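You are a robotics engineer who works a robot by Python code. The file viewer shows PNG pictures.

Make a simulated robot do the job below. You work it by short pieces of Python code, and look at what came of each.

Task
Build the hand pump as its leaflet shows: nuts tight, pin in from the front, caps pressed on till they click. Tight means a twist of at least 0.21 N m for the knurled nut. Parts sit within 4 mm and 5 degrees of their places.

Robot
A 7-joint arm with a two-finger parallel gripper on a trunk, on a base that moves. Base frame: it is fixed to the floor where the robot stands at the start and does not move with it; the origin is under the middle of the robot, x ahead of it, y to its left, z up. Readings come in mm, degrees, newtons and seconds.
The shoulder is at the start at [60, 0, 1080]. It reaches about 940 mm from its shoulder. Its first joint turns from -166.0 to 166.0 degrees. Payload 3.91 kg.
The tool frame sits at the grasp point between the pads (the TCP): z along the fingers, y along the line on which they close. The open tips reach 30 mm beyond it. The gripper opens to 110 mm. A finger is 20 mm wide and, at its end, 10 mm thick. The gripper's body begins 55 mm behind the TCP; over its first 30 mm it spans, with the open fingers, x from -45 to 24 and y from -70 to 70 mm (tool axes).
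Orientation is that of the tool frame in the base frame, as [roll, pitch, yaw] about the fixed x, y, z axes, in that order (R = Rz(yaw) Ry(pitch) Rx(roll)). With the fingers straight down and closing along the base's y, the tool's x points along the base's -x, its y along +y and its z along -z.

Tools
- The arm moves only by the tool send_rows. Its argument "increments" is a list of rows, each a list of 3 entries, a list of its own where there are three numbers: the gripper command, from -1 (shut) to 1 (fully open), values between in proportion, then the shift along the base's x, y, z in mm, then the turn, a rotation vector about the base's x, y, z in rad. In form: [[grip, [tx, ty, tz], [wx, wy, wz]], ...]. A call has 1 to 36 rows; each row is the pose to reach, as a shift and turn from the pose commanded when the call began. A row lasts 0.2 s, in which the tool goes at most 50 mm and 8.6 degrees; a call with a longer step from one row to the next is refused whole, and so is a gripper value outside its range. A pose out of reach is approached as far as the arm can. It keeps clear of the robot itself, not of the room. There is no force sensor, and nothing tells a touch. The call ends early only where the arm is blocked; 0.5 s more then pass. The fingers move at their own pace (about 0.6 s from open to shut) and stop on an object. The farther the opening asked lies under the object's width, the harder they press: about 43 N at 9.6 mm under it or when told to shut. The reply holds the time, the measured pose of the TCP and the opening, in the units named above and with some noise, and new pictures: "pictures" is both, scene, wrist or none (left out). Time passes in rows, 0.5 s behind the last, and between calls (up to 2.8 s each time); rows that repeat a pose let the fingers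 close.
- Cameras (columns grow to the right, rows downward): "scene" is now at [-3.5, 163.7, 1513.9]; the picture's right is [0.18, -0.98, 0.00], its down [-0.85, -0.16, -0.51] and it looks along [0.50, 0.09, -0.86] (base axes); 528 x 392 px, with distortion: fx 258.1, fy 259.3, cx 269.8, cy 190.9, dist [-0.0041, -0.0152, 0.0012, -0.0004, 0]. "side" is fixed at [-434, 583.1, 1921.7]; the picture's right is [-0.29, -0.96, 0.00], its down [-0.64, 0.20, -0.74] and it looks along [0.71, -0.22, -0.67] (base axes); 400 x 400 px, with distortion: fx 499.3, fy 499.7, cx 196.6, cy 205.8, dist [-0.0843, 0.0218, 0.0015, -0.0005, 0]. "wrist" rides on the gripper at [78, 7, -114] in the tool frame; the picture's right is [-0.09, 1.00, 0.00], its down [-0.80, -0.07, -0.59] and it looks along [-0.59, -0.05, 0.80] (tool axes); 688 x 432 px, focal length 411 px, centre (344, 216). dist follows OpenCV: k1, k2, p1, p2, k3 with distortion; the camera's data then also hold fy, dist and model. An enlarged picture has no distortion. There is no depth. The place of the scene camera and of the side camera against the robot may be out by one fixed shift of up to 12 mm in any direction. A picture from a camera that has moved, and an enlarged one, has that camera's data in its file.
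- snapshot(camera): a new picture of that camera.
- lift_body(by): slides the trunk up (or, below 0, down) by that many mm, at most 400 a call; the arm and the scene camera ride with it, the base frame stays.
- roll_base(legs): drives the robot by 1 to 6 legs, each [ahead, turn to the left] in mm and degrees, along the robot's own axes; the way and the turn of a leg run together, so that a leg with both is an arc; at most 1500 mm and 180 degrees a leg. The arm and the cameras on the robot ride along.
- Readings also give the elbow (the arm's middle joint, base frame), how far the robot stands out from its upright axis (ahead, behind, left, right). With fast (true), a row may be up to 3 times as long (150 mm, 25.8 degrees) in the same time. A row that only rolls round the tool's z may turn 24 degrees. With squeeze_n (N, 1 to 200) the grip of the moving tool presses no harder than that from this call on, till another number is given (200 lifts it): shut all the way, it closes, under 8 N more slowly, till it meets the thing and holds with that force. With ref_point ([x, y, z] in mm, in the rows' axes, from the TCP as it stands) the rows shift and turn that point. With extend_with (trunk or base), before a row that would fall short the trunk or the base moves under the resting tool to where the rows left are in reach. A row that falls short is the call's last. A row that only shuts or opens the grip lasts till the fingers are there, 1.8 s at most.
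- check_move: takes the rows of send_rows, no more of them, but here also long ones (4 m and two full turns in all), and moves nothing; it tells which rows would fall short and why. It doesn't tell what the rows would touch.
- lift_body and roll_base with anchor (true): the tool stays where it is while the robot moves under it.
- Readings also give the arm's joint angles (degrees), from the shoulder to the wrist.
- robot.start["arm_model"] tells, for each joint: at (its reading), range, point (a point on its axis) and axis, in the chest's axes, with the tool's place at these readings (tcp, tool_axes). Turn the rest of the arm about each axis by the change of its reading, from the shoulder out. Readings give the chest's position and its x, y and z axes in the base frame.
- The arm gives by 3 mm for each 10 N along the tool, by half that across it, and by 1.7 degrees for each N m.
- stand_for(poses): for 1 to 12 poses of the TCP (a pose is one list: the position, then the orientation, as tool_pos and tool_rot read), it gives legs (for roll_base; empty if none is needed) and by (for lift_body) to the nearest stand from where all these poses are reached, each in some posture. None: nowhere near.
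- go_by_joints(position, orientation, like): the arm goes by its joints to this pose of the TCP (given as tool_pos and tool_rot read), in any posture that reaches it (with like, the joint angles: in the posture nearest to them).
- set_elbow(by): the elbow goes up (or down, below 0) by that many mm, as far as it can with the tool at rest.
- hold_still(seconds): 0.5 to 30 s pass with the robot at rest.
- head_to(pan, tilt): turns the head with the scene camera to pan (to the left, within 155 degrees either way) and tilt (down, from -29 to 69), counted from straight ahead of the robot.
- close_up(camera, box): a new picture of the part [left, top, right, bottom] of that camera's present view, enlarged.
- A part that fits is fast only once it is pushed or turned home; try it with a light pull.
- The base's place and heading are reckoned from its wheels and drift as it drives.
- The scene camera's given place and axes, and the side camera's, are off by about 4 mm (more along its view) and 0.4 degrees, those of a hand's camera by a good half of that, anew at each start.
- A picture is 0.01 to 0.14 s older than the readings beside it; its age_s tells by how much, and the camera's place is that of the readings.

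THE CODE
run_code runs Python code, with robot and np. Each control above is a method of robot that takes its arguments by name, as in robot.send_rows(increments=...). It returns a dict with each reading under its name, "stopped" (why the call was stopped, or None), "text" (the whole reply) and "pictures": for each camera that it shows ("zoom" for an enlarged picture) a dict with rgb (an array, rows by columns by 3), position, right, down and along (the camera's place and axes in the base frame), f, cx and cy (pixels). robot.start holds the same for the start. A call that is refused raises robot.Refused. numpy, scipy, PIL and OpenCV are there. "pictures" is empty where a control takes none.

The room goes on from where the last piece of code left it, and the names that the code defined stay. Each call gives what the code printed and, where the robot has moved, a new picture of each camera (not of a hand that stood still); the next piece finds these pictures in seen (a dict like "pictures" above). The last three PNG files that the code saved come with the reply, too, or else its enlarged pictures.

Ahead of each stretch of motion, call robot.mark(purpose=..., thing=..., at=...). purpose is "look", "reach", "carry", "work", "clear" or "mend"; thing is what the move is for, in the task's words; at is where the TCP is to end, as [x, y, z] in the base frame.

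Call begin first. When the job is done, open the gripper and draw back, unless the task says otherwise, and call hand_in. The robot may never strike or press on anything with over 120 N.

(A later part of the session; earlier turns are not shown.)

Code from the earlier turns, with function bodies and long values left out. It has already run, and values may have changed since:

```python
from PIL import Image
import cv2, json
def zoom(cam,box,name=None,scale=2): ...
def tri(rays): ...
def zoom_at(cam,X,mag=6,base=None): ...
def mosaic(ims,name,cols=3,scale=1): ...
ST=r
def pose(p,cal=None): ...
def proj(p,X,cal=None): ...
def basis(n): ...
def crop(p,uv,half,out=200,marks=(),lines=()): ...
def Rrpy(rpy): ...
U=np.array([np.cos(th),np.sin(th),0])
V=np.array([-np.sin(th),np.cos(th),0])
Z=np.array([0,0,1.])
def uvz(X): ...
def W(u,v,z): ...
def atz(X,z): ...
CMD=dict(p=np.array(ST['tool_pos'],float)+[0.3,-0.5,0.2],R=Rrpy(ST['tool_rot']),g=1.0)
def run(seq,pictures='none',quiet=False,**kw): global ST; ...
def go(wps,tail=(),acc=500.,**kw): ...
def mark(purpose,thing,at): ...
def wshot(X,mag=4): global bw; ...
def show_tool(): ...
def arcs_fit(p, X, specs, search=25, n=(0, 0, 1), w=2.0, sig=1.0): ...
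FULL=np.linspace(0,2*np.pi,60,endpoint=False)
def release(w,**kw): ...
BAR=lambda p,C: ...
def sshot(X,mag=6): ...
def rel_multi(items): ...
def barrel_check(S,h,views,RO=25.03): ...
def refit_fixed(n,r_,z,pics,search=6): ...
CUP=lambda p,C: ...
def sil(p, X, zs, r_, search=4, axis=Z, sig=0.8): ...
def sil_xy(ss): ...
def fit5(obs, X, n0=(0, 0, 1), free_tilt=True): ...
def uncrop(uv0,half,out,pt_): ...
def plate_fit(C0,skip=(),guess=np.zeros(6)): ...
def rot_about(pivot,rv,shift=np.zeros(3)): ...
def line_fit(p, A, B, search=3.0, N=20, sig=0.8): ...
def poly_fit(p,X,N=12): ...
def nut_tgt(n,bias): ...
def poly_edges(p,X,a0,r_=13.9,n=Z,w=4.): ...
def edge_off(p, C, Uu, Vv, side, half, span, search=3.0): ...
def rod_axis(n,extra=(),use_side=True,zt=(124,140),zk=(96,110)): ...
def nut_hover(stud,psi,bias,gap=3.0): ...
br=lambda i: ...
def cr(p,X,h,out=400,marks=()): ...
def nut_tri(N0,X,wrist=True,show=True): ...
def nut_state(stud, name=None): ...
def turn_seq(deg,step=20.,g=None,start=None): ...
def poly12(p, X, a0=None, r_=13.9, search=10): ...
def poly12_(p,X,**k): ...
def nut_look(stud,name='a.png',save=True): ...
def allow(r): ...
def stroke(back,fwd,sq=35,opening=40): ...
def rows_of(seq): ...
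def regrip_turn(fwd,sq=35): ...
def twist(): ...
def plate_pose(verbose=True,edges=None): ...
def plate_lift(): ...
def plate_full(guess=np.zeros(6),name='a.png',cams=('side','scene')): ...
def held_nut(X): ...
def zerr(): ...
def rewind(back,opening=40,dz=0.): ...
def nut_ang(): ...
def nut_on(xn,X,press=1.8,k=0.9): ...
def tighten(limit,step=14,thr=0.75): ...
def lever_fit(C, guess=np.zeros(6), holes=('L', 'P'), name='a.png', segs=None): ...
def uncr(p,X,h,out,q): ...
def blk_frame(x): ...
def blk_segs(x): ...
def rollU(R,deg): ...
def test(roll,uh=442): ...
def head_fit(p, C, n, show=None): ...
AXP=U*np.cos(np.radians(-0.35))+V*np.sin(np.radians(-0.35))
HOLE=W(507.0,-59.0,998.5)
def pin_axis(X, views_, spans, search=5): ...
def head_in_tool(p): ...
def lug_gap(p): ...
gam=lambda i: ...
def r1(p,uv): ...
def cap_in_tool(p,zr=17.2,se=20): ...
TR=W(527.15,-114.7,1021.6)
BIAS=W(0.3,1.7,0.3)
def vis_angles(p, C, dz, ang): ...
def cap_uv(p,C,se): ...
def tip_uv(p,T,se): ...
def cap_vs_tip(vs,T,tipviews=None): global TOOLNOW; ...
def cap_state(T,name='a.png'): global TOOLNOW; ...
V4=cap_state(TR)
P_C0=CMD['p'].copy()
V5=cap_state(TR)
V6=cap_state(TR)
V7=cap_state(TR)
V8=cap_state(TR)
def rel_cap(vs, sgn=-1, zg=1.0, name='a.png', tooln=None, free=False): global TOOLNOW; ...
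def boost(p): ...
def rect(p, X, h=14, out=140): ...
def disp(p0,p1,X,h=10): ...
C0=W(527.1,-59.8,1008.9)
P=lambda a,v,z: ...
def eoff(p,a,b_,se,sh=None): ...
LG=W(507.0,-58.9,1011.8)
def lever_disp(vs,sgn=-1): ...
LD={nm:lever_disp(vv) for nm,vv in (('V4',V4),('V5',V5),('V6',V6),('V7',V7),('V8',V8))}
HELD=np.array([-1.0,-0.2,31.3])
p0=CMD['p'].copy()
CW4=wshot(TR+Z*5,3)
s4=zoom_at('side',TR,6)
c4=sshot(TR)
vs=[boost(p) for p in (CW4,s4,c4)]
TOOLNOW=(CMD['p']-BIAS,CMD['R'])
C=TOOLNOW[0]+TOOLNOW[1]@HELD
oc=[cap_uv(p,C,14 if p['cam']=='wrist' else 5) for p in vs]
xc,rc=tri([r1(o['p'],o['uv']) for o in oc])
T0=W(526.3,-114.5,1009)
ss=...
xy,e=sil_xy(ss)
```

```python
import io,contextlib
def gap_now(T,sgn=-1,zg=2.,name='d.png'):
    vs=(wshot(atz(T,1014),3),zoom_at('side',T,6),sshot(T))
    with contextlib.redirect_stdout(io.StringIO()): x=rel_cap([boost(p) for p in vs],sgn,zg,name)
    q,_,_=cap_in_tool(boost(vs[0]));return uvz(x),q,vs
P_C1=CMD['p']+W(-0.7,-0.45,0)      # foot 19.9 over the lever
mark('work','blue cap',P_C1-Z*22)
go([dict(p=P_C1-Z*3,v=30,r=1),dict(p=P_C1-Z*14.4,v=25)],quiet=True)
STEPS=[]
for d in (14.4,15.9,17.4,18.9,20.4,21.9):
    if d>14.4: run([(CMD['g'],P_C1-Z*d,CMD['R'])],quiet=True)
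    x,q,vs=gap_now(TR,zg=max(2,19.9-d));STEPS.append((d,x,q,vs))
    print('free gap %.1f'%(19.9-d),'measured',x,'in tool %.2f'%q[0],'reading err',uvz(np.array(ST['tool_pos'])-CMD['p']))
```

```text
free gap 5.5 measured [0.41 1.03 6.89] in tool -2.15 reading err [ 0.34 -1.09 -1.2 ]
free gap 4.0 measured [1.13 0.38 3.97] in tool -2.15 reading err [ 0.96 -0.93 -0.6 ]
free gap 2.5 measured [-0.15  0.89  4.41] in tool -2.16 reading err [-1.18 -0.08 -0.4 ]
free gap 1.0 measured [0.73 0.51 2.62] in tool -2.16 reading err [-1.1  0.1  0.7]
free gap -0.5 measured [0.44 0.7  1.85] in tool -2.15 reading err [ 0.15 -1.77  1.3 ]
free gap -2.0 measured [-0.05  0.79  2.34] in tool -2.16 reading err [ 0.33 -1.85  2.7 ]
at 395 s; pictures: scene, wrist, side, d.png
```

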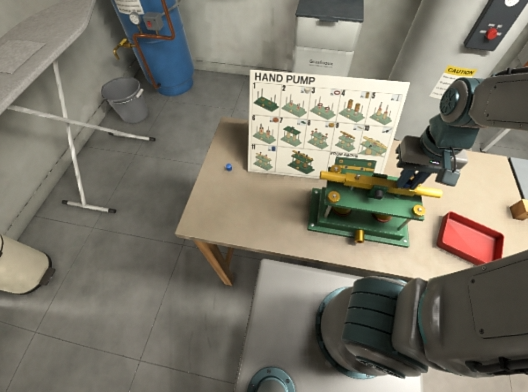

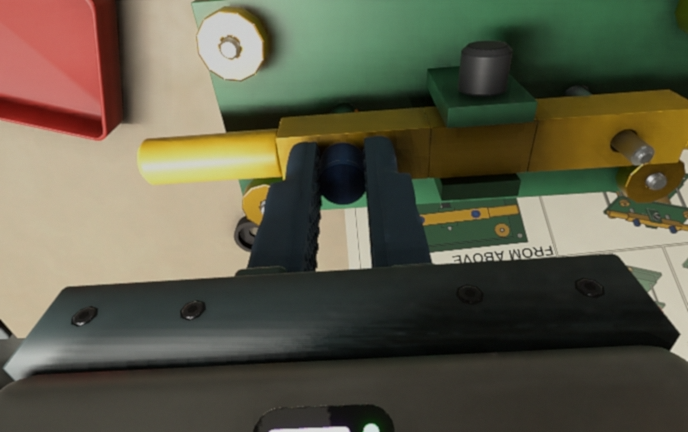

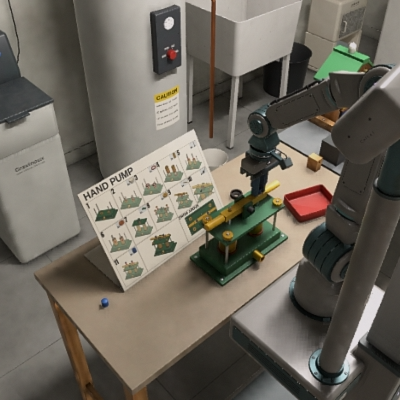

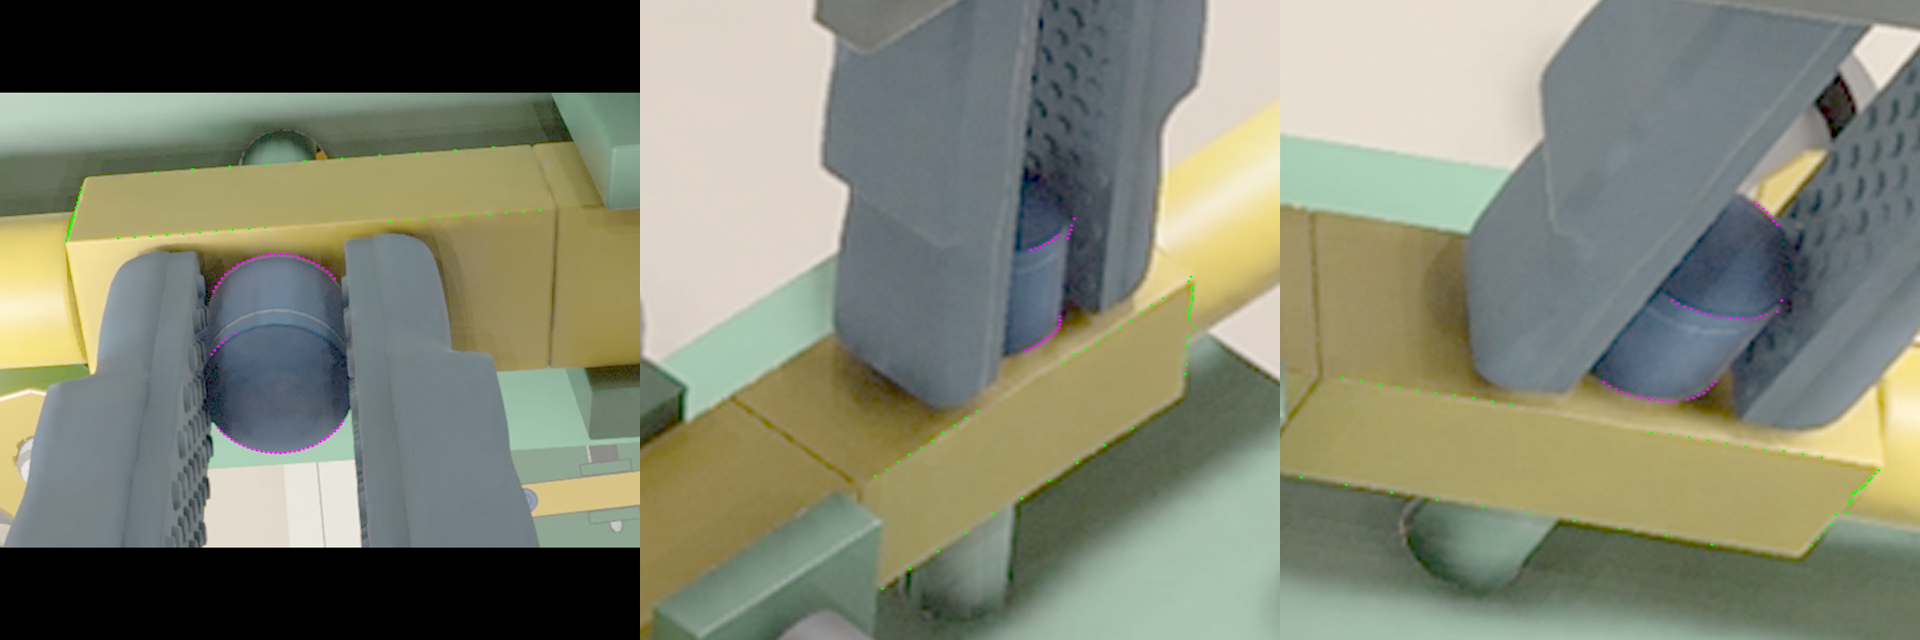

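```python
def raw_shift(p0,p1,X0,X1,hpx):
    # shift (px) of the patch round X0 in p0 into p1, both taken in their own pixel frames; returns positions
    u0=proj(p0,X0)[0];u1=proj(p1,X1)[0];out=2*hpx
    f=lambda p,u:cv2.GaussianBlur(np.log(crop(p,u,hpx,out*2).astype(np.float32)+8).mean(2),(0,0),1.5)
    gm=lambda g:np.sqrt(cv2.Sobel(g,cv2.CV_32F,1,0)**2+cv2.Sobel(g,cv2.CV_32F,0,1)**2)
    a,b=gm(f(p0,u0)),gm(f(p1,u1));m=out//3
    r=cv2.matchTemplate(b,a[m:-m,m:-m],cv2.TM_CCOEFF_NORMED);j,i=np.unravel_index(r.argmax(),r.shape)
    sub=lambda l,c,r_:0.5*(l-r_)/(l-2*c+r_)
    if 0<i<r.shape[1]-1 and 0<j<r.shape[0]-1: di,dj=sub(*r[j,i-1:i+2]),sub(*r[j-1:j+2,i])
    else: di=dj=0
    return u0,u1+np.array([i+di-m,j+dj-m])/2,r.max()
def hand_disp(v0,v1,T,dz0=0.):
    # hand's displacement from views v0 to v1
    A=[];B=[];cc=[]
    F=atz(T,1012)+W(0,19,9)          # left finger, outer side
    for k in (1,2):
        u0,u1,c=raw_shift(v0[k],v1[k],F,F+Z*dz0,40);J=np.array([proj(v1[k],F+e)[0]-proj(v1[k],F)[0] for e in (U,V,Z)]).T
        d=(u1-proj(v1[k],F)[0])
        if k==2:
            S=W(487,-157.6,979) if uvz(T)[1]<-60 else W(487,38.6,979);s0,s1,c2=raw_shift(v0[k],v1[k],S,S,24);d-=s1-proj(v1[k],S)[0];cc.append(c2)
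        A+=list(J);B+=list(d);cc.append(c)
    return np.array(A),np.array(B),cc
ref=STEPS[-1][3]
for nm,vv,dz in [('%.1f'%(19.9-s[0]),s[3],max(0,19.9-s[0]-1)) for s in STEPS]+[('V5',V5,2),('V6',V6,0),('V7',V7,1)]:
    A,B,cc=hand_disp(ref,vv,TR,dz);x=np.linalg.lstsq(A,B,rcond=None)[0];print(nm,np.round(x,2),np.round(B,2),np.round(cc,2))
print(np.round(A,2))
mosaic([cr(s[3][1],atz(TR,1016),28,330) for s in STEPS]+[cr(s[3][2],atz(TR,1016),28,330) for s in STEPS],'a.png',6)
```

```text
5.5 [ 0.57 -0.26 -1.19] [-0.75  1.02 -0.75  0.67] [0.75 0.98 0.74]
4.0 [-0.07 -0.25 -0.25] [0.34 0.09 0.38 0.74] [0.78 0.97 0.8 ]
2.5 [-0.5   0.01  0.22] [ 0.66 -0.05  0.28  0.97] [0.86 0.98 0.88]
1.0 [-0.7   0.38  0.57] [ 0.47 -0.07 -0.31  0.76] [0.89 0.98 0.91]
-0.5 [-0.09  0.03  0.02] [ 0.17  0.2  -0.02  0.05] [0.98 0.97 0.97]
-2.0 [-0.  0.  0.] [-0. -0. -0. -0.] [1. 1. 1.]
V5 [ 0.62 -0.51 -0.2 ] [-0.13 -0.61  1.07 -1.05] [0.85 0.98 0.88]
V6 [ 0.7  -0.24 -0.15] [-0.7  -0.61  0.37 -1.3 ] [0.93 0.98 0.94]
V7 [-0.46 -0.48  0.8 ] [ 1.57 -1.28  2.28  0.04] [0.96 0.98 0.97]
[[-1.57 -1.49  0.16]
 [-1.05  0.94 -1.63]
 [-0.18 -2.7   1.12]
 [-2.16 -0.41 -1.43]]
at 395 s; pictures: a.png
```

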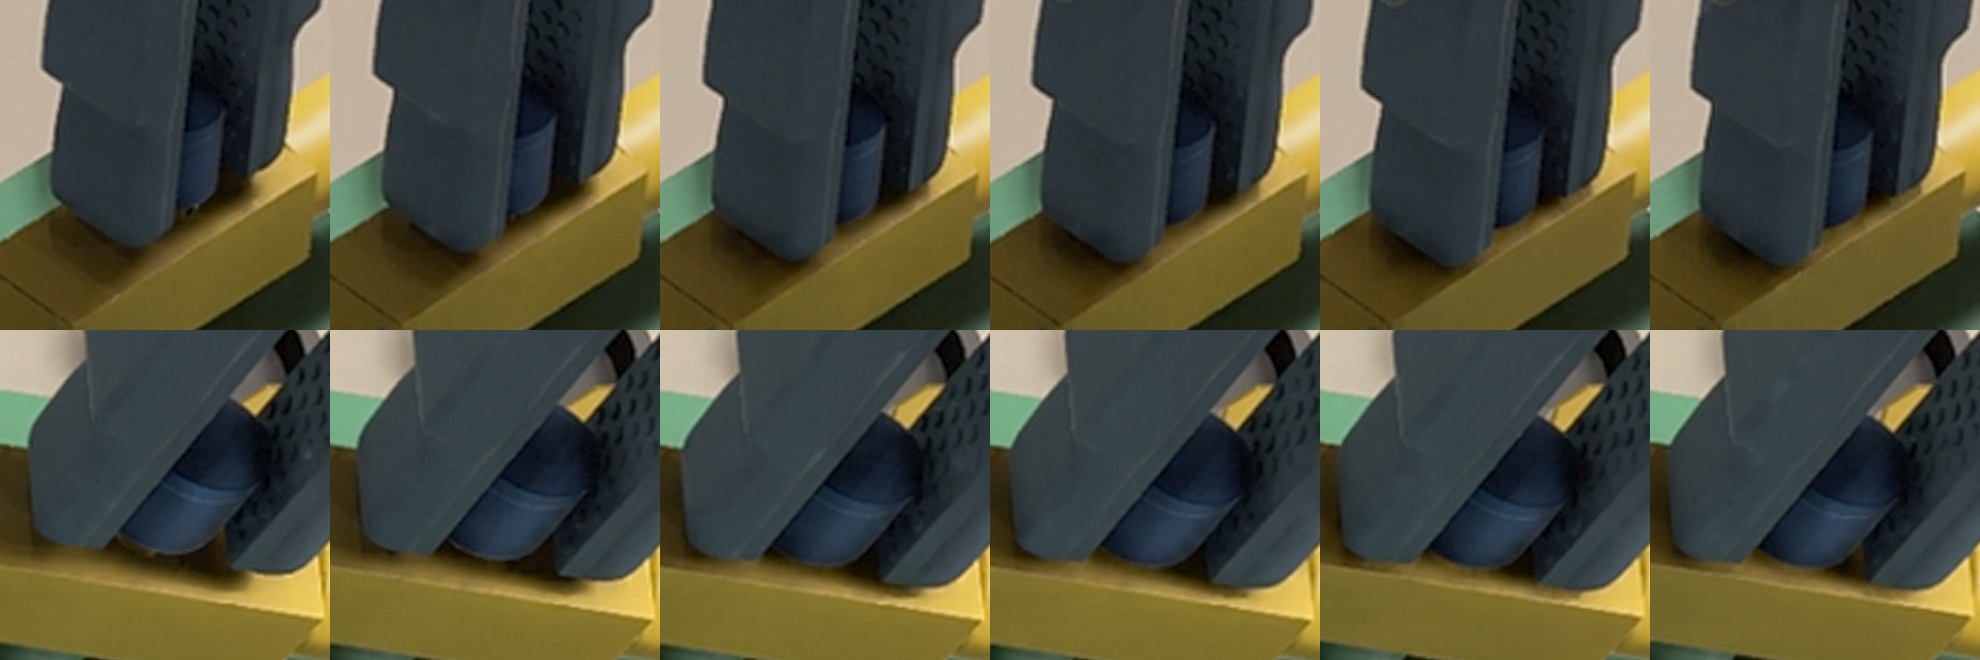

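```python
z1=zoom('wrist',[573,175,688,247]);z2=zoom('scene',[262,132,350,197])
im=Image.fromarray(z1['rgb']).rotate(180).resize((1376,864),Image.LANCZOS);im.save('a.png')
im=Image.fromarray(z2['rgb'][90:200,130:330]).resize((1600,880),Image.LANCZOS);im.save('b.png')
```

```text
at 395 s; pictures: a.png, b.png
```

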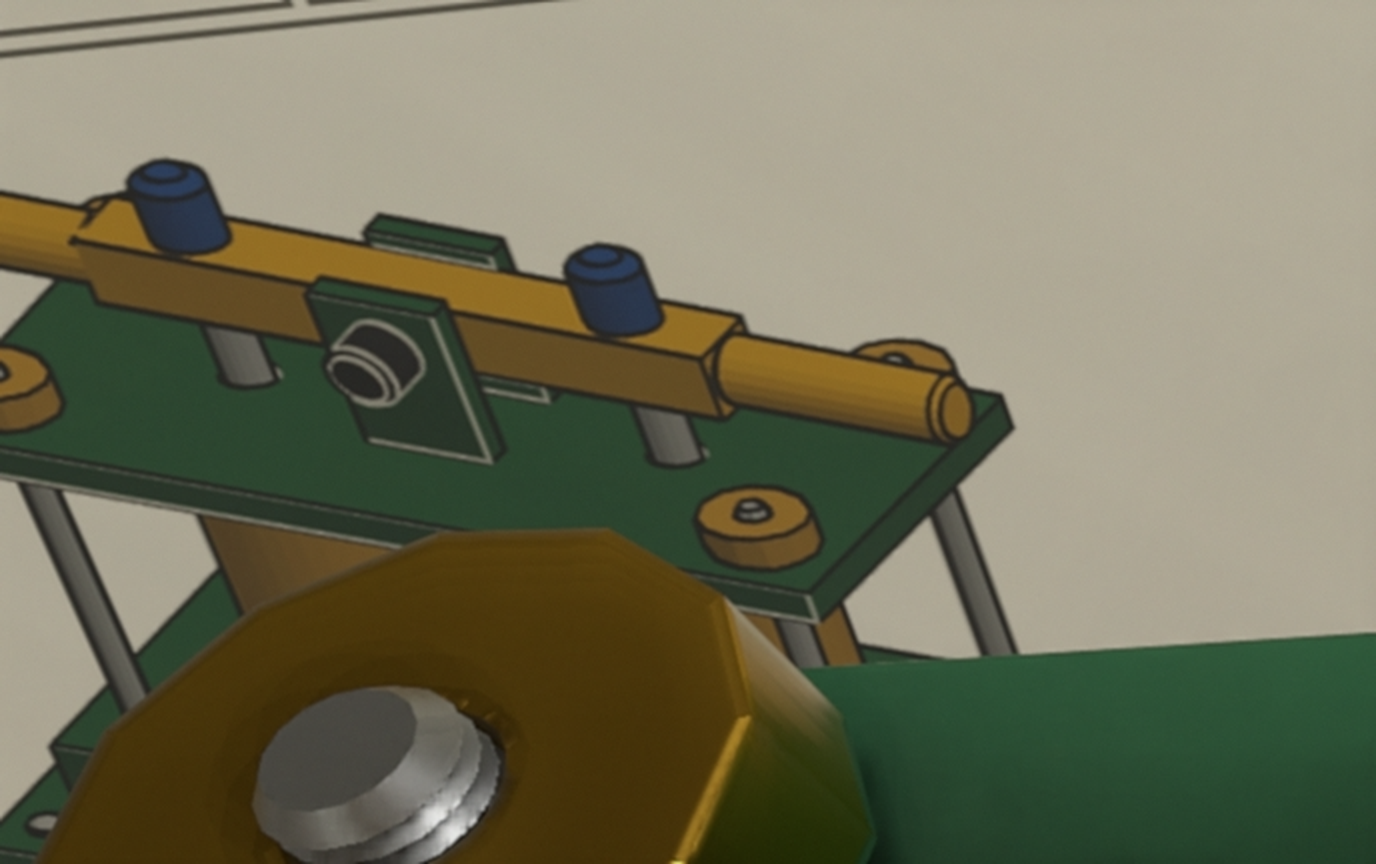

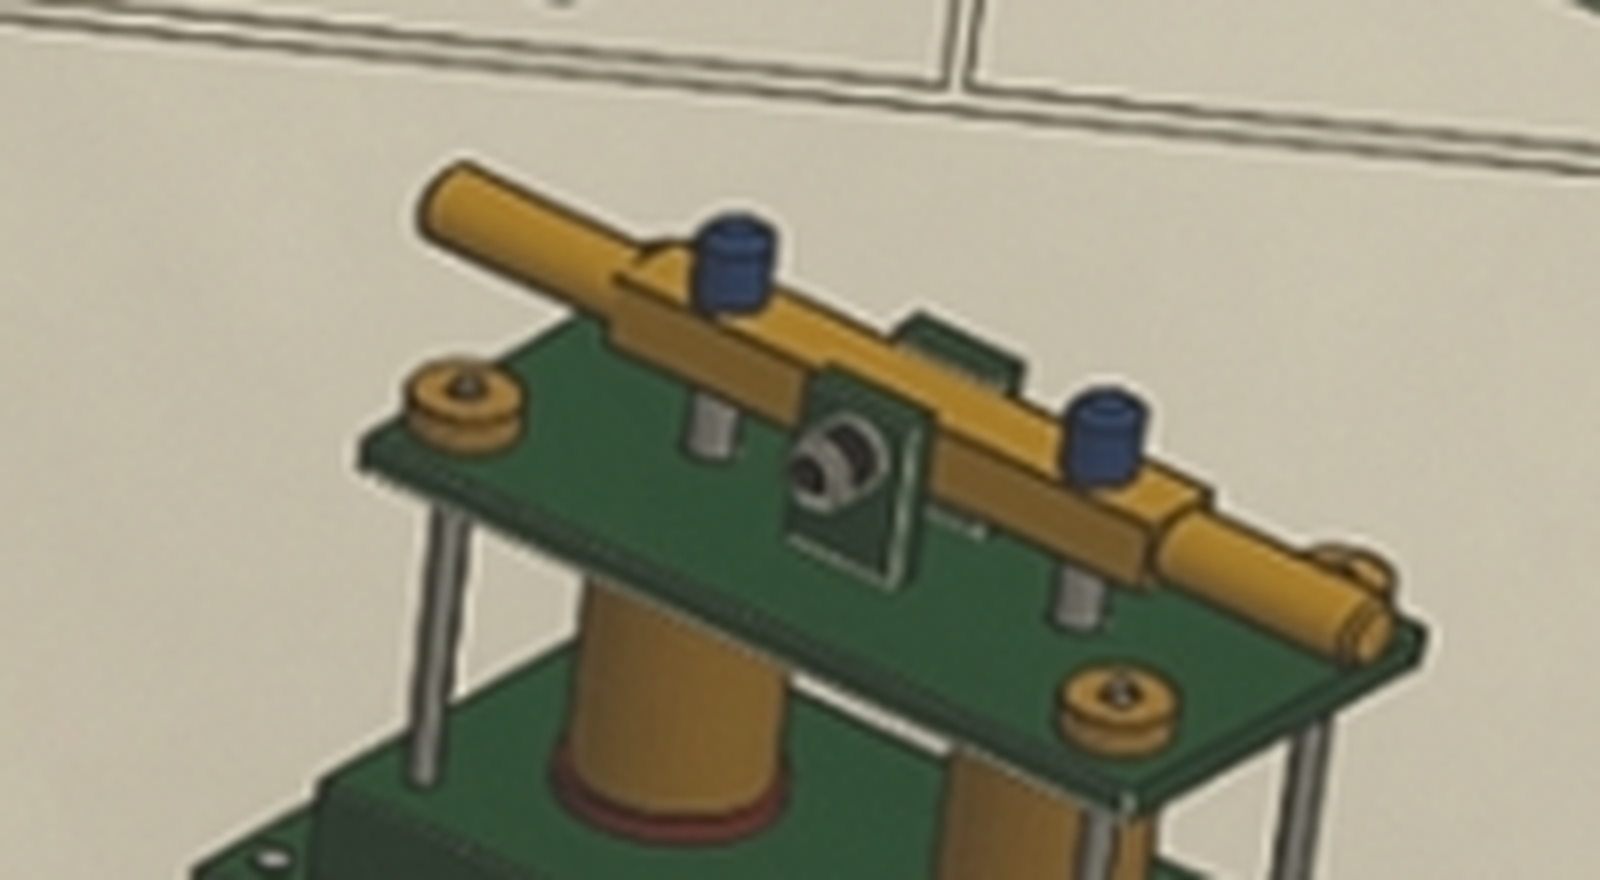

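```python
mark('work','blue cap',P_C1-Z*28.5)
go([dict(p=P_C1-Z*28.5,v=20)])
x,q,VA=gap_now(TR);print('pressed',x,q)
slip=-(q[0]+2.16)*131/79;print('slip',slip)
dd=19.1+slip-2.6
mark('work','blue cap',P_C1-Z*dd)
go([dict(p=P_C1-Z*dd,v=20)])
x,q,VB=gap_now(TR);print('pulled',x,q)
def lever_move(v0,v1,sgn=-1):
    a,b=lever_disp(v0[1:],sgn),lever_disp(v1[1:],sgn);A=[];B=[]
    for k in ('side','scene'):
        sh=np.linalg.solve(np.array([e[2] for e in b[k+'S']]),[e1[0]-e0[0] for e0,e1 in zip(a[k+'S'],b[k+'S'])]) if k=='scene' else np.zeros(2)
        for e0,e1 in zip(a[k],b[k]): A.append(e1[1]);B.append(e1[0]-e0[0]-sh@e1[2])
    x=np.linalg.lstsq(np.array(A),np.array(B),rcond=None)[0];return x
print('lever moved',lever_move(VA,VB),'earlier',lever_move(V6,V7),lever_move(V6,V8))
print('hand moved',np.linalg.lstsq(*hand_disp(VA,VB,TR,1.)[:2],rcond=None)[0]+[0,0,0])
mosaic([cr(v[k],atz(TR,1005),40,600) for k in (1,2) for v in (VA,VB)],'a.png',2)
```

```text
rows 2 t 395.6 uvz [ 527.82 -114.28 1039.6 ] err [ 1.42 -1.13  8.3 ] [-0.   -0.1  -0.03] w 16.9 j [-80.0, -14.4, -87.2, 133.6, -19.1, 48.7, 5.8] chest 1078.6
pressed [0.51 0.95 2.24] [-2.67 -0.28 17.2 ]
slip 0.8398320602876316
rows 3 t 396.5 uvz [ 527.29 -115.47 1041.1 ] err [ 0.89 -2.32 -1.36] [ 0.   -0.   -0.03] w 16.8 j [-77.3, -14.5, -84.6, 133.7, -18.9, 49.4, 5.6] chest 1078.0
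pulled [0.58 0.2  3.64] [-2.66 -0.27 17.2 ]
lever moved [-0.78 -0.37 -0.32] earlier [-1.05 -0.24  0.65] [-0.65 -0.2  -0.29]
hand moved [-1.51 -0.43  1.3 ]
at 396 s; pictures: scene, wrist, side, d.png, a.png
```

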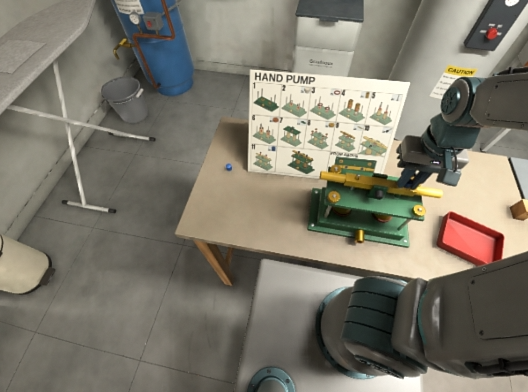

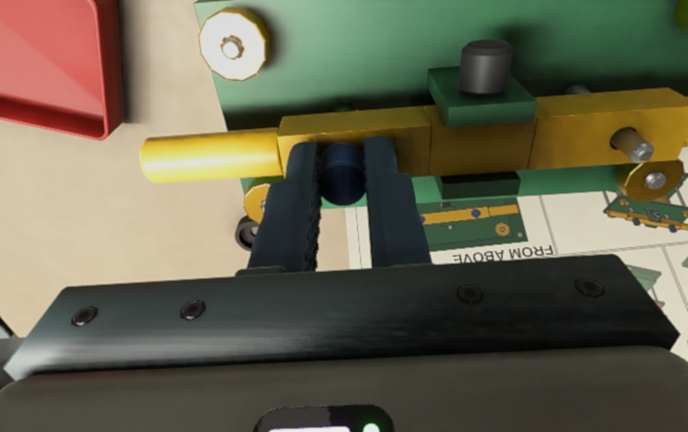

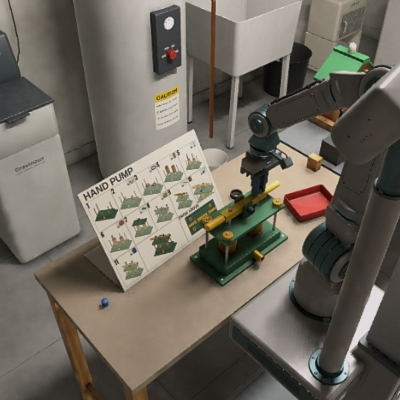

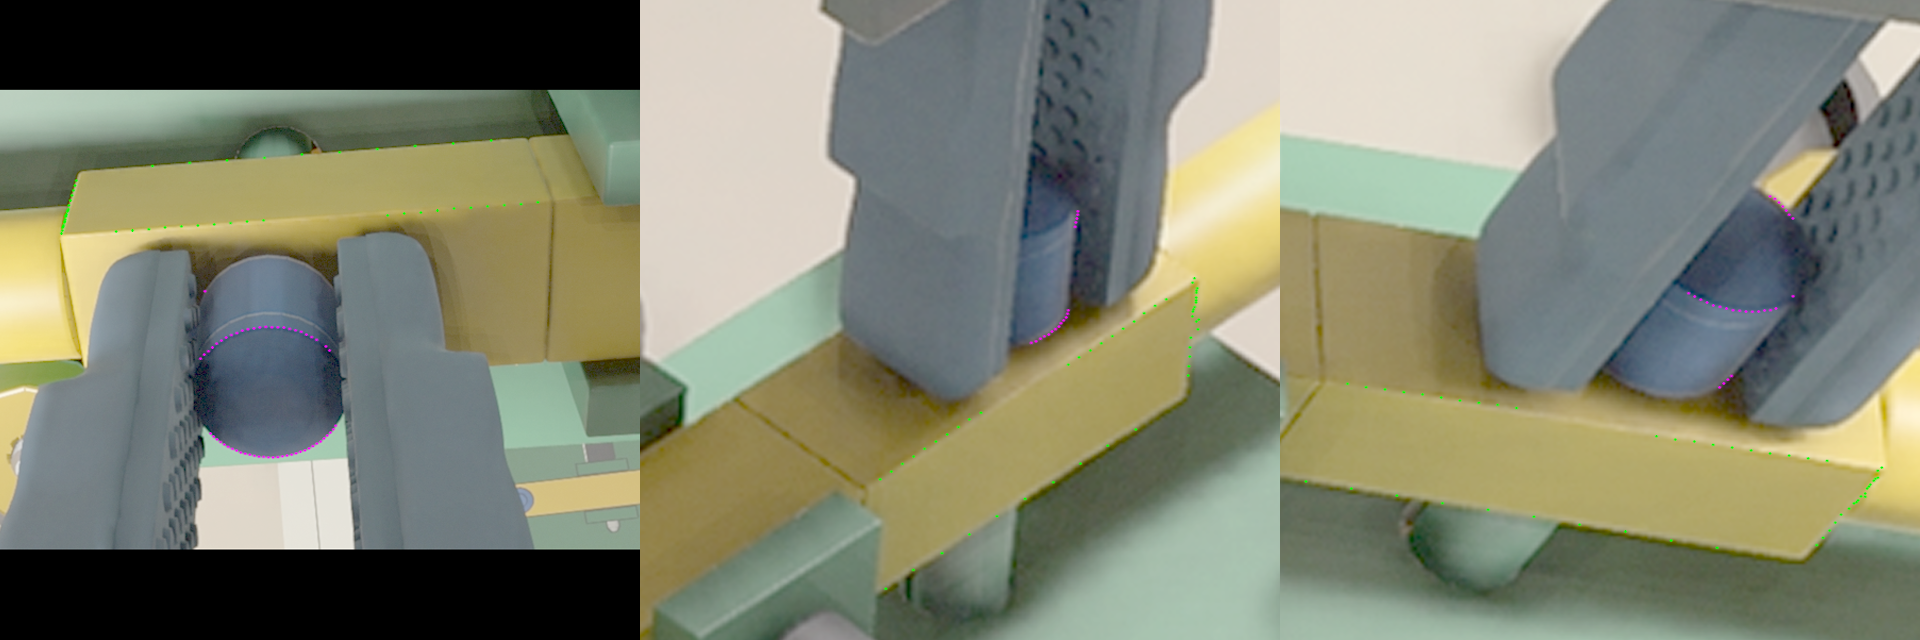

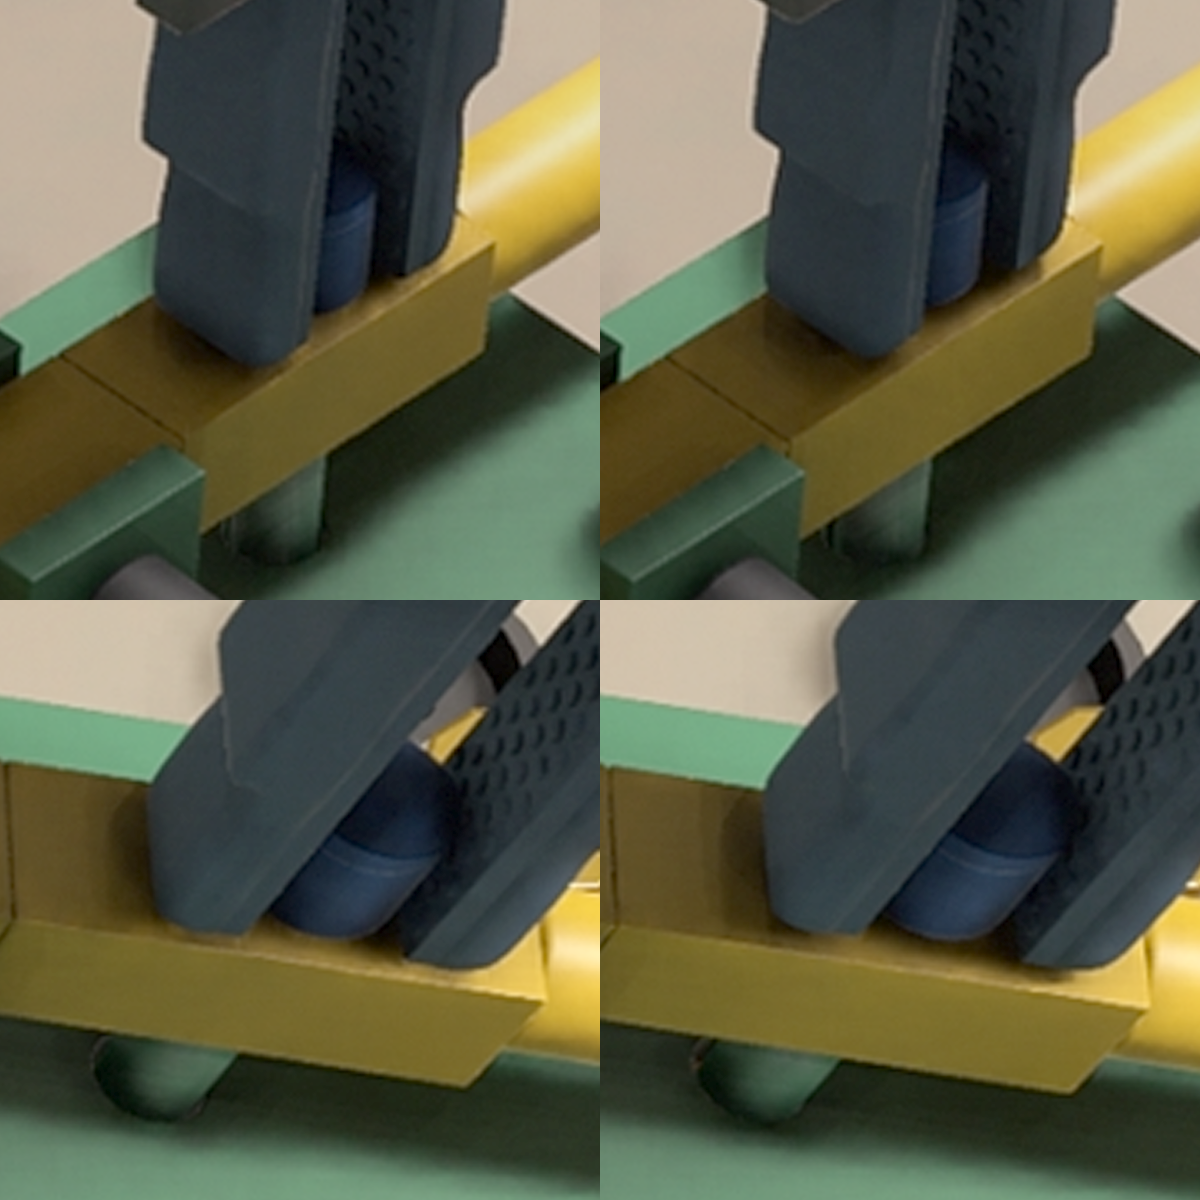

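```python
mark('mend','blue cap',P_C1+Z*4)
PC2=P_C1+W(0.2,0,0)
go([dict(p=PC2+Z*4,v=60)])
CW4=wshot(TR+Z*5,3);s4=zoom_at('side',TR,6);c4=sshot(TR)
vs=[boost(p) for p in (CW4,s4,c4)];HELD=np.array([-1.0,-0.2,30.5])
TOOLNOW=(CMD['p']-BIAS,CMD['R']);C=TOOLNOW[0]+TOOLNOW[1]@HELD
oc=[cap_uv(p,C,14 if p['cam']=='wrist' else 5) for p in vs];xc,rc=tri([r1(o['p'],o['uv']) for o in oc]);print('cap',uvz(xc),np.round(rc,2))
ss=[sil(vs[0],T0,np.linspace(2,8,8),3.97,2.5),sil(vs[1],T0,np.linspace(2,9,8),3.97,2.5),sil(vs[2],T0,np.linspace(2,10,8),3.97,2.5)]
xy,e=sil_xy(ss);print('rod',uvz(xy),np.round(e,2),[round(s['r'],2) for s in ss])
mosaic([cr(p,T0+Z*12,24,600,[(s['E'],(0,255,0)),(o['E'],(255,0,255))]) for p,s,o in zip(vs,ss,oc)],'a.png',3)
```

```text
rows 3 t 397.5 uvz [ 524.97 -114.77 1064.2 ] err [-1.63 -1.62  0.4 ] [ 0.1  -0.   -0.03] w 16.8 j [-70.2, -15.8, -76.2, 131.8, -19.0, 53.6, 6.2] chest 1078.2
cap [ 527.88 -115.44 1032.75] [0.67 0.31 0.39]
rod [ 526.76 -114.76 1014.  ] [-0.02 -0.03  0.04] [np.float64(3.97), np.float64(3.86), np.float64(3.89)]
at 397 s; pictures: scene, wrist, side, a.png
```

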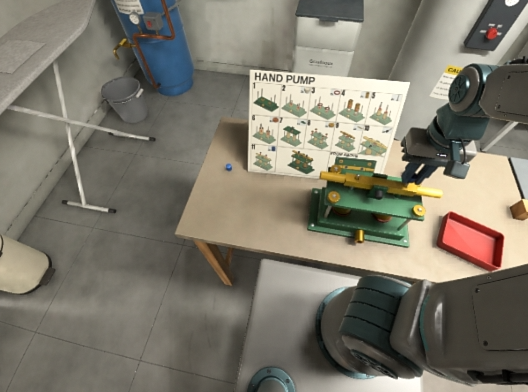

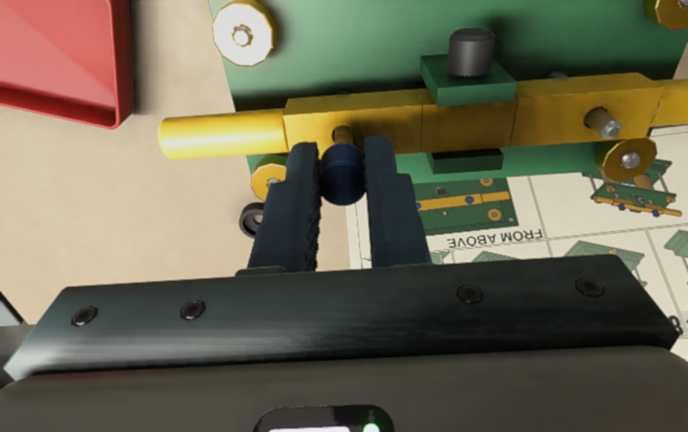

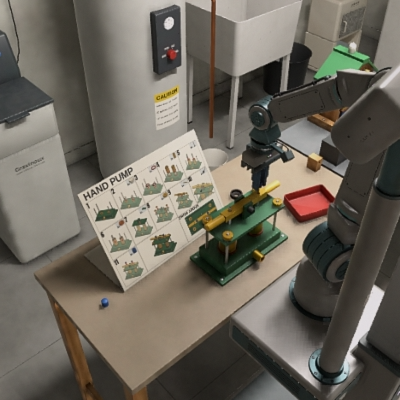

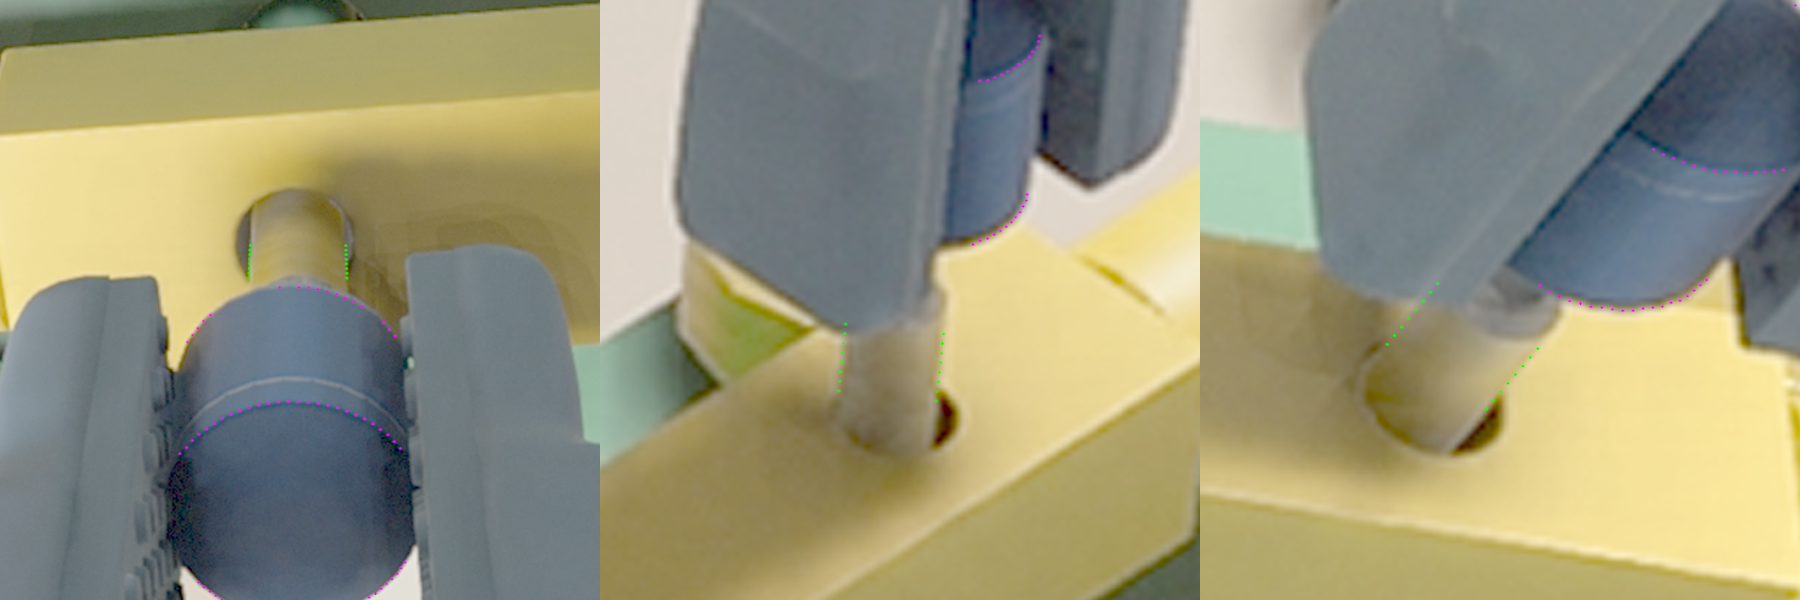

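```python
PC2=P_C1+W(0.1,0.1,0)
mark('carry','blue cap',PC2-Z*20.5)
go([dict(p=PC2-Z*20.5,v=35)])
mark('work','blue cap',atz(PC2,1042))
run(release(26))
PT=atz(PC2+W(0.6,0,0),1061.5)
go([dict(p=PT,v=80)],tail=[-1])
VC=(wshot(atz(TR,1018),3),zoom_at('side',TR,6),sshot(TR))
x=rel_cap([boost(p) for p in VC],-1,2.,'a.png',free=True)
```

```text
rows 4 t 398.8 uvz [ 526.49 -114.57 1039.9 ] err [-0.01 -1.52  0.6 ] [-0.   -0.1  -0.03] w 16.8 j [-78.1, -13.6, -85.9, 133.9, -18.1, 48.5, 4.6] chest 1078.3
rows 1 t 399.3 uvz [ 525.76 -114.46 1039.3 ] err [-0.74 -1.41  0.  ] [-0.   -0.2  -0.03] w 25.7 j [-77.6, -13.6, -85.3, 134.0, -18.1, 48.4, 4.6] chest 1078.3
rows 4 t 400.8 uvz [ 528.06 -114.72 1061.3 ] err [ 0.96 -1.67 -0.2 ] [ 0.1  -0.2  -0.03] w 0.0 j [-70.4, -14.8, -76.9, 132.0, -18.2, 52.8, 5.2] chest 1078.2
   wrist [-7.3 -7.3] [-0.3  0.3 -0.  -0.1  0.1] 0.06
   side [2.4 0.4] [-0.   0.   0.  -0.1  0.1] 0.15
   scene [2.5 2.4] [-0.1  0.1 -0.  -0.2  0.2] 0.12
foot rel lever [-0.08  1.55  2.23] [0.08 0.02 0.07]
at 401 s; pictures: scene, wrist, side, a.png
```

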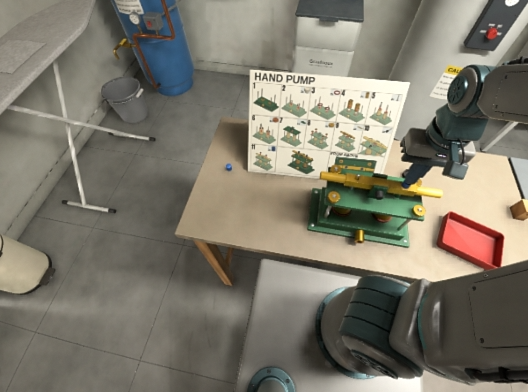

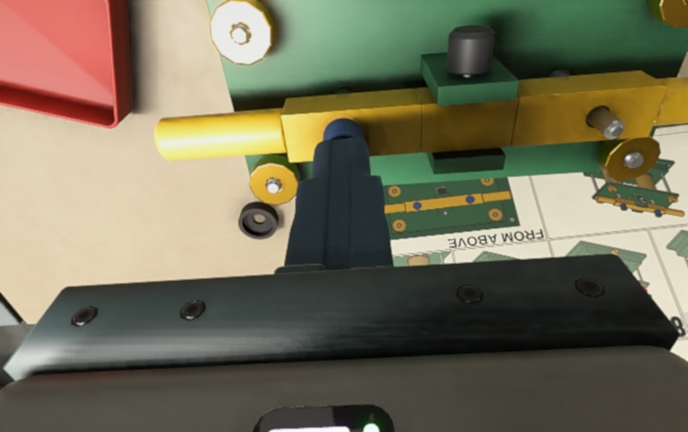

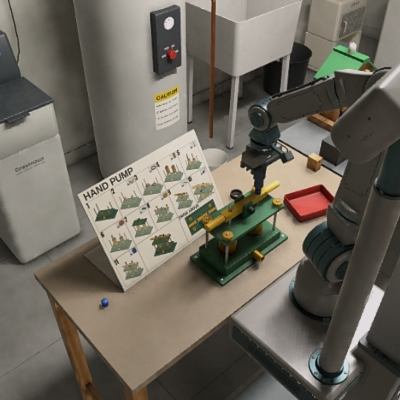

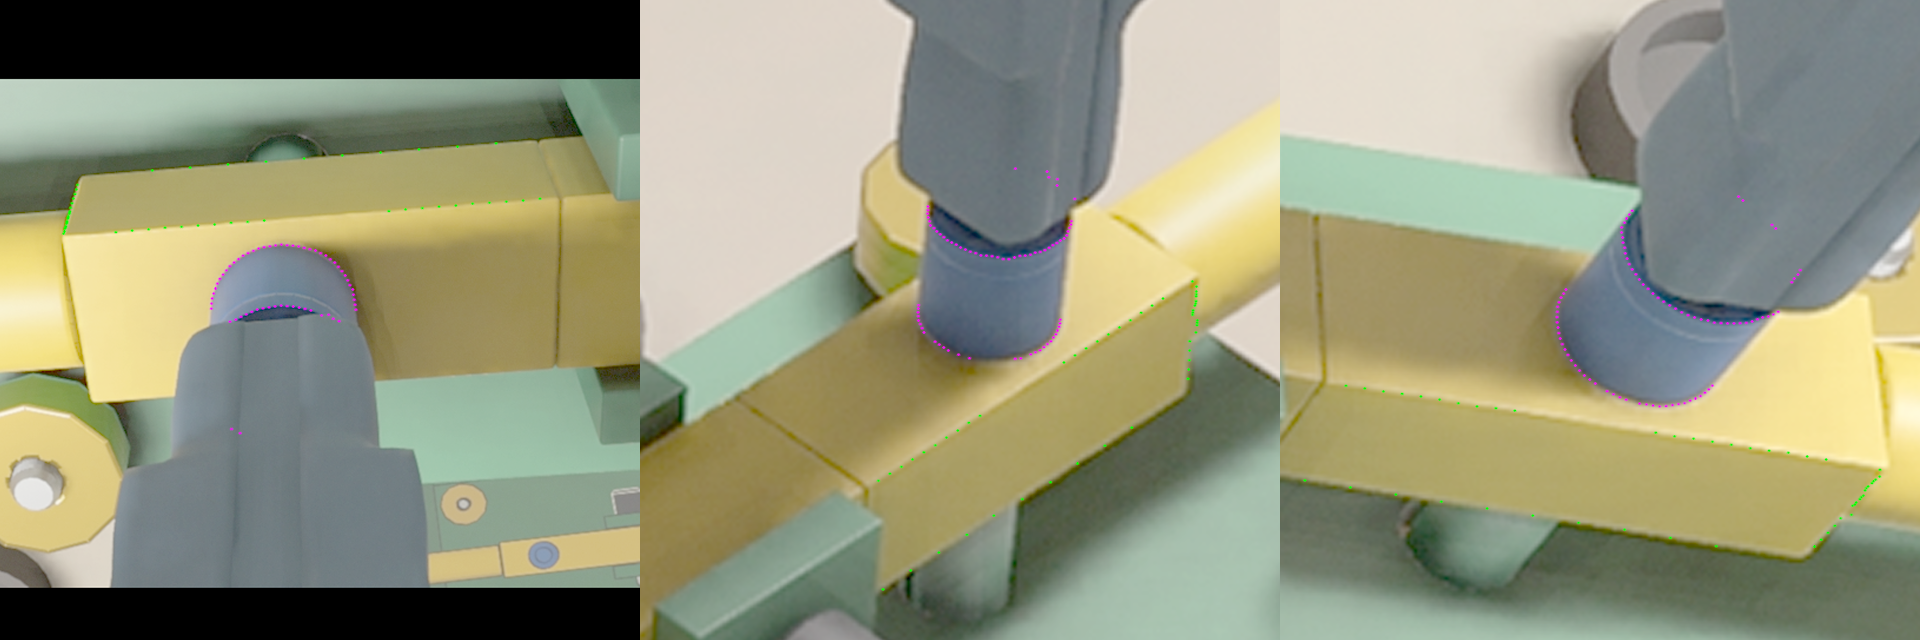

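```python
mark('work','blue cap',atz(PT,1042))
go([dict(p=atz(PT,1042),v=25)])
VD=(wshot(atz(TR,1018),3),zoom_at('side',TR,6),sshot(TR));show_tool()
x=rel_cap([boost(p) for p in VD],-1,1.5,'a.png',free=True)
print('lever',lever_move(VC,VD))
```

```text
rows 5 t 402.4 uvz [ 530.8  -114.96 1059.2 ] err [ 3.7  -1.91 17.2 ] [-0.   -0.1  -0.03] w 0.0 j [-73.1, -13.5, -80.1, 131.2, -16.9, 52.5, 3.9] chest 1077.9
STOPPED t: 402.4
tool_pos: [531.6, 111.2, 1059.2]
tool_rot: [180.0, 0.1, -156.0]
gripper_width: 0.0
joint angles: [-73.1, -13.5, -80.1, 131.2, -16.9, 52.5, 3.9]
elbow: [261.6, -18.3, 1451.6]
joints allow a turn about the tool's z of: [180.0, -230.0]
trunk travel left (down, up): [-525.0, 85.0]
robot x, y, heading: [160.2, 31.9, 24.1]
stands out: [418.0, 250.0, 258.0, 258.0]
chest position: [160.9, 34.1, 1077.9]
chest axes: [[0.9128, 0.4085, 0.0007], [-0.4085, 0.9128, -0.0001], [-0.0007, -0.0002, 1.0]]
head pan, tilt: [10.6, 59.3]
stopped in row 5: the arm was blocked; the commanded pose is now the measured one
Traceback (most recent call last):
  File "code176", line 3, in <module>
    go([dict(p=atz(PT,1042),v=25)])
    ~~^^^^^^^^^^^^^^^^^^^^^^^^^^^^^
  File "code17", line 62, in go
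    return run(seq,**kw)
  File "code17", line 57, in run
    if r['stopped']: print('STOPPED',r['text']);raise RuntimeError('stopped')
                                                ^^^^^^^^^^^^^^^^^^^^^^^^^^^^^
RuntimeError: stopped
at 402 s; pictures: scene, wrist, side
```

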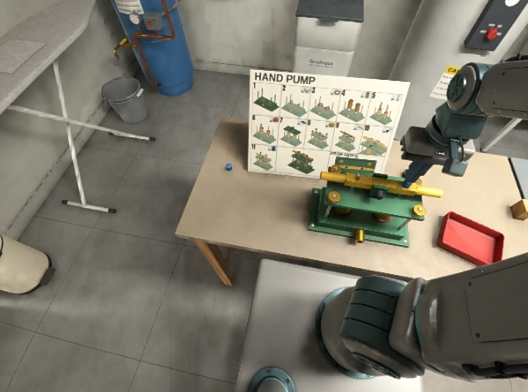

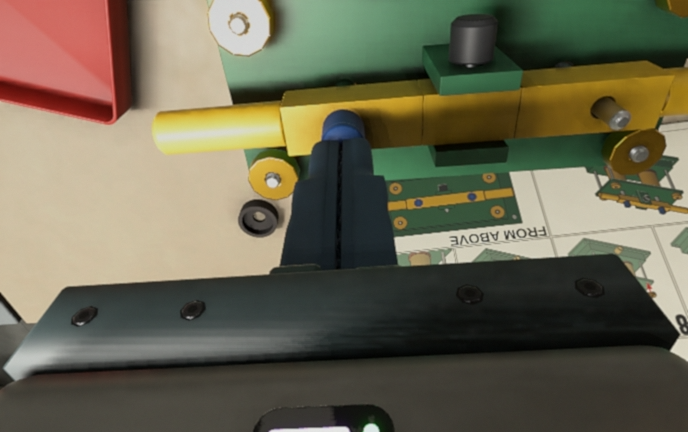

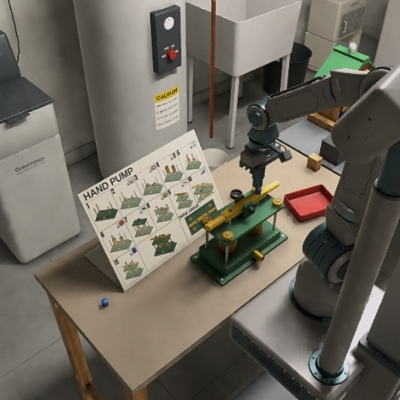

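```python
CMD['p']=np.array(ST['tool_pos'])+W(0,1.2,0.3);CMD['R']=Rrpy(ST['tool_rot'])
VD=(wshot(atz(TR,1018),3),zoom_at('side',TR,6),sshot(TR));show_tool()
x=rel_cap([boost(p) for p in VD],-1,1.5,'a.png',free=True)
print('lever',lever_move(VC,VD))
def pin_now(name='b.png',wr=True):
    vs=[zoom_at('side',HOLE,6),sshot(HOLE)]+([wshot(HOLE-AXP*8,5)] if wr else []);ob=[]
    for p in vs:
        o_,_=pose(p);a_,b_=basis(AXP);vd=o_-HOLE;a0=np.arctan2(vd@b_,vd@a_);near=a0+np.radians(np.linspace(-70,70,24))
        ob.append(arcs_fit(boost(p),HOLE-AXP*17.5-Z,[(7.,0,FULL),(9.,2,near),(9.,16,near)],30 if p['cam']=='wrist' else 8,n=AXP,w=3 if p['cam']=='wrist' else 1.5,sig=0.8))
    x,res=tri([r1(o['p'],o['uv']) for o in ob]);print('pin head face',uvz(x-HOLE),np.round(res,2),'fixed only',uvz(tri([r1(o['p'],o['uv']) for o in ob[:2]])[0]-HOLE))
    mosaic([cr(o['p'],HOLE-AXP*8,22,500,[(o['E'],(255,0,255))]) for o in ob],name,3);return x
xp_=pin_now()
```

```text
tool [ 531.2  -115.68 1060.59] cmd-tool [-0.4   1.92 -1.09] rot err [ 0.05  0.16 -0.01]
   wrist [-11.7  -6.8] [ 0.3 -0.1 -0.1  0.  -0. ] 0.06
   side [2.  0.1] [ 0.  -0.   0.  -0.2  0.2] 0.27
   scene [3.1 1.9] [ 0.  -0.  -0.  -0.2  0.2] 0.1
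foot rel lever [-0.27  1.3   1.85] [0.05 0.18 0.22]
lever [-0.14  0.39  0.72]
pin head face [-17.98  -0.95  -1.63] [0.07 0.11 0.05] fixed only [-17.91  -0.98  -1.69]
at 402 s; pictures: a.png, b.png
```

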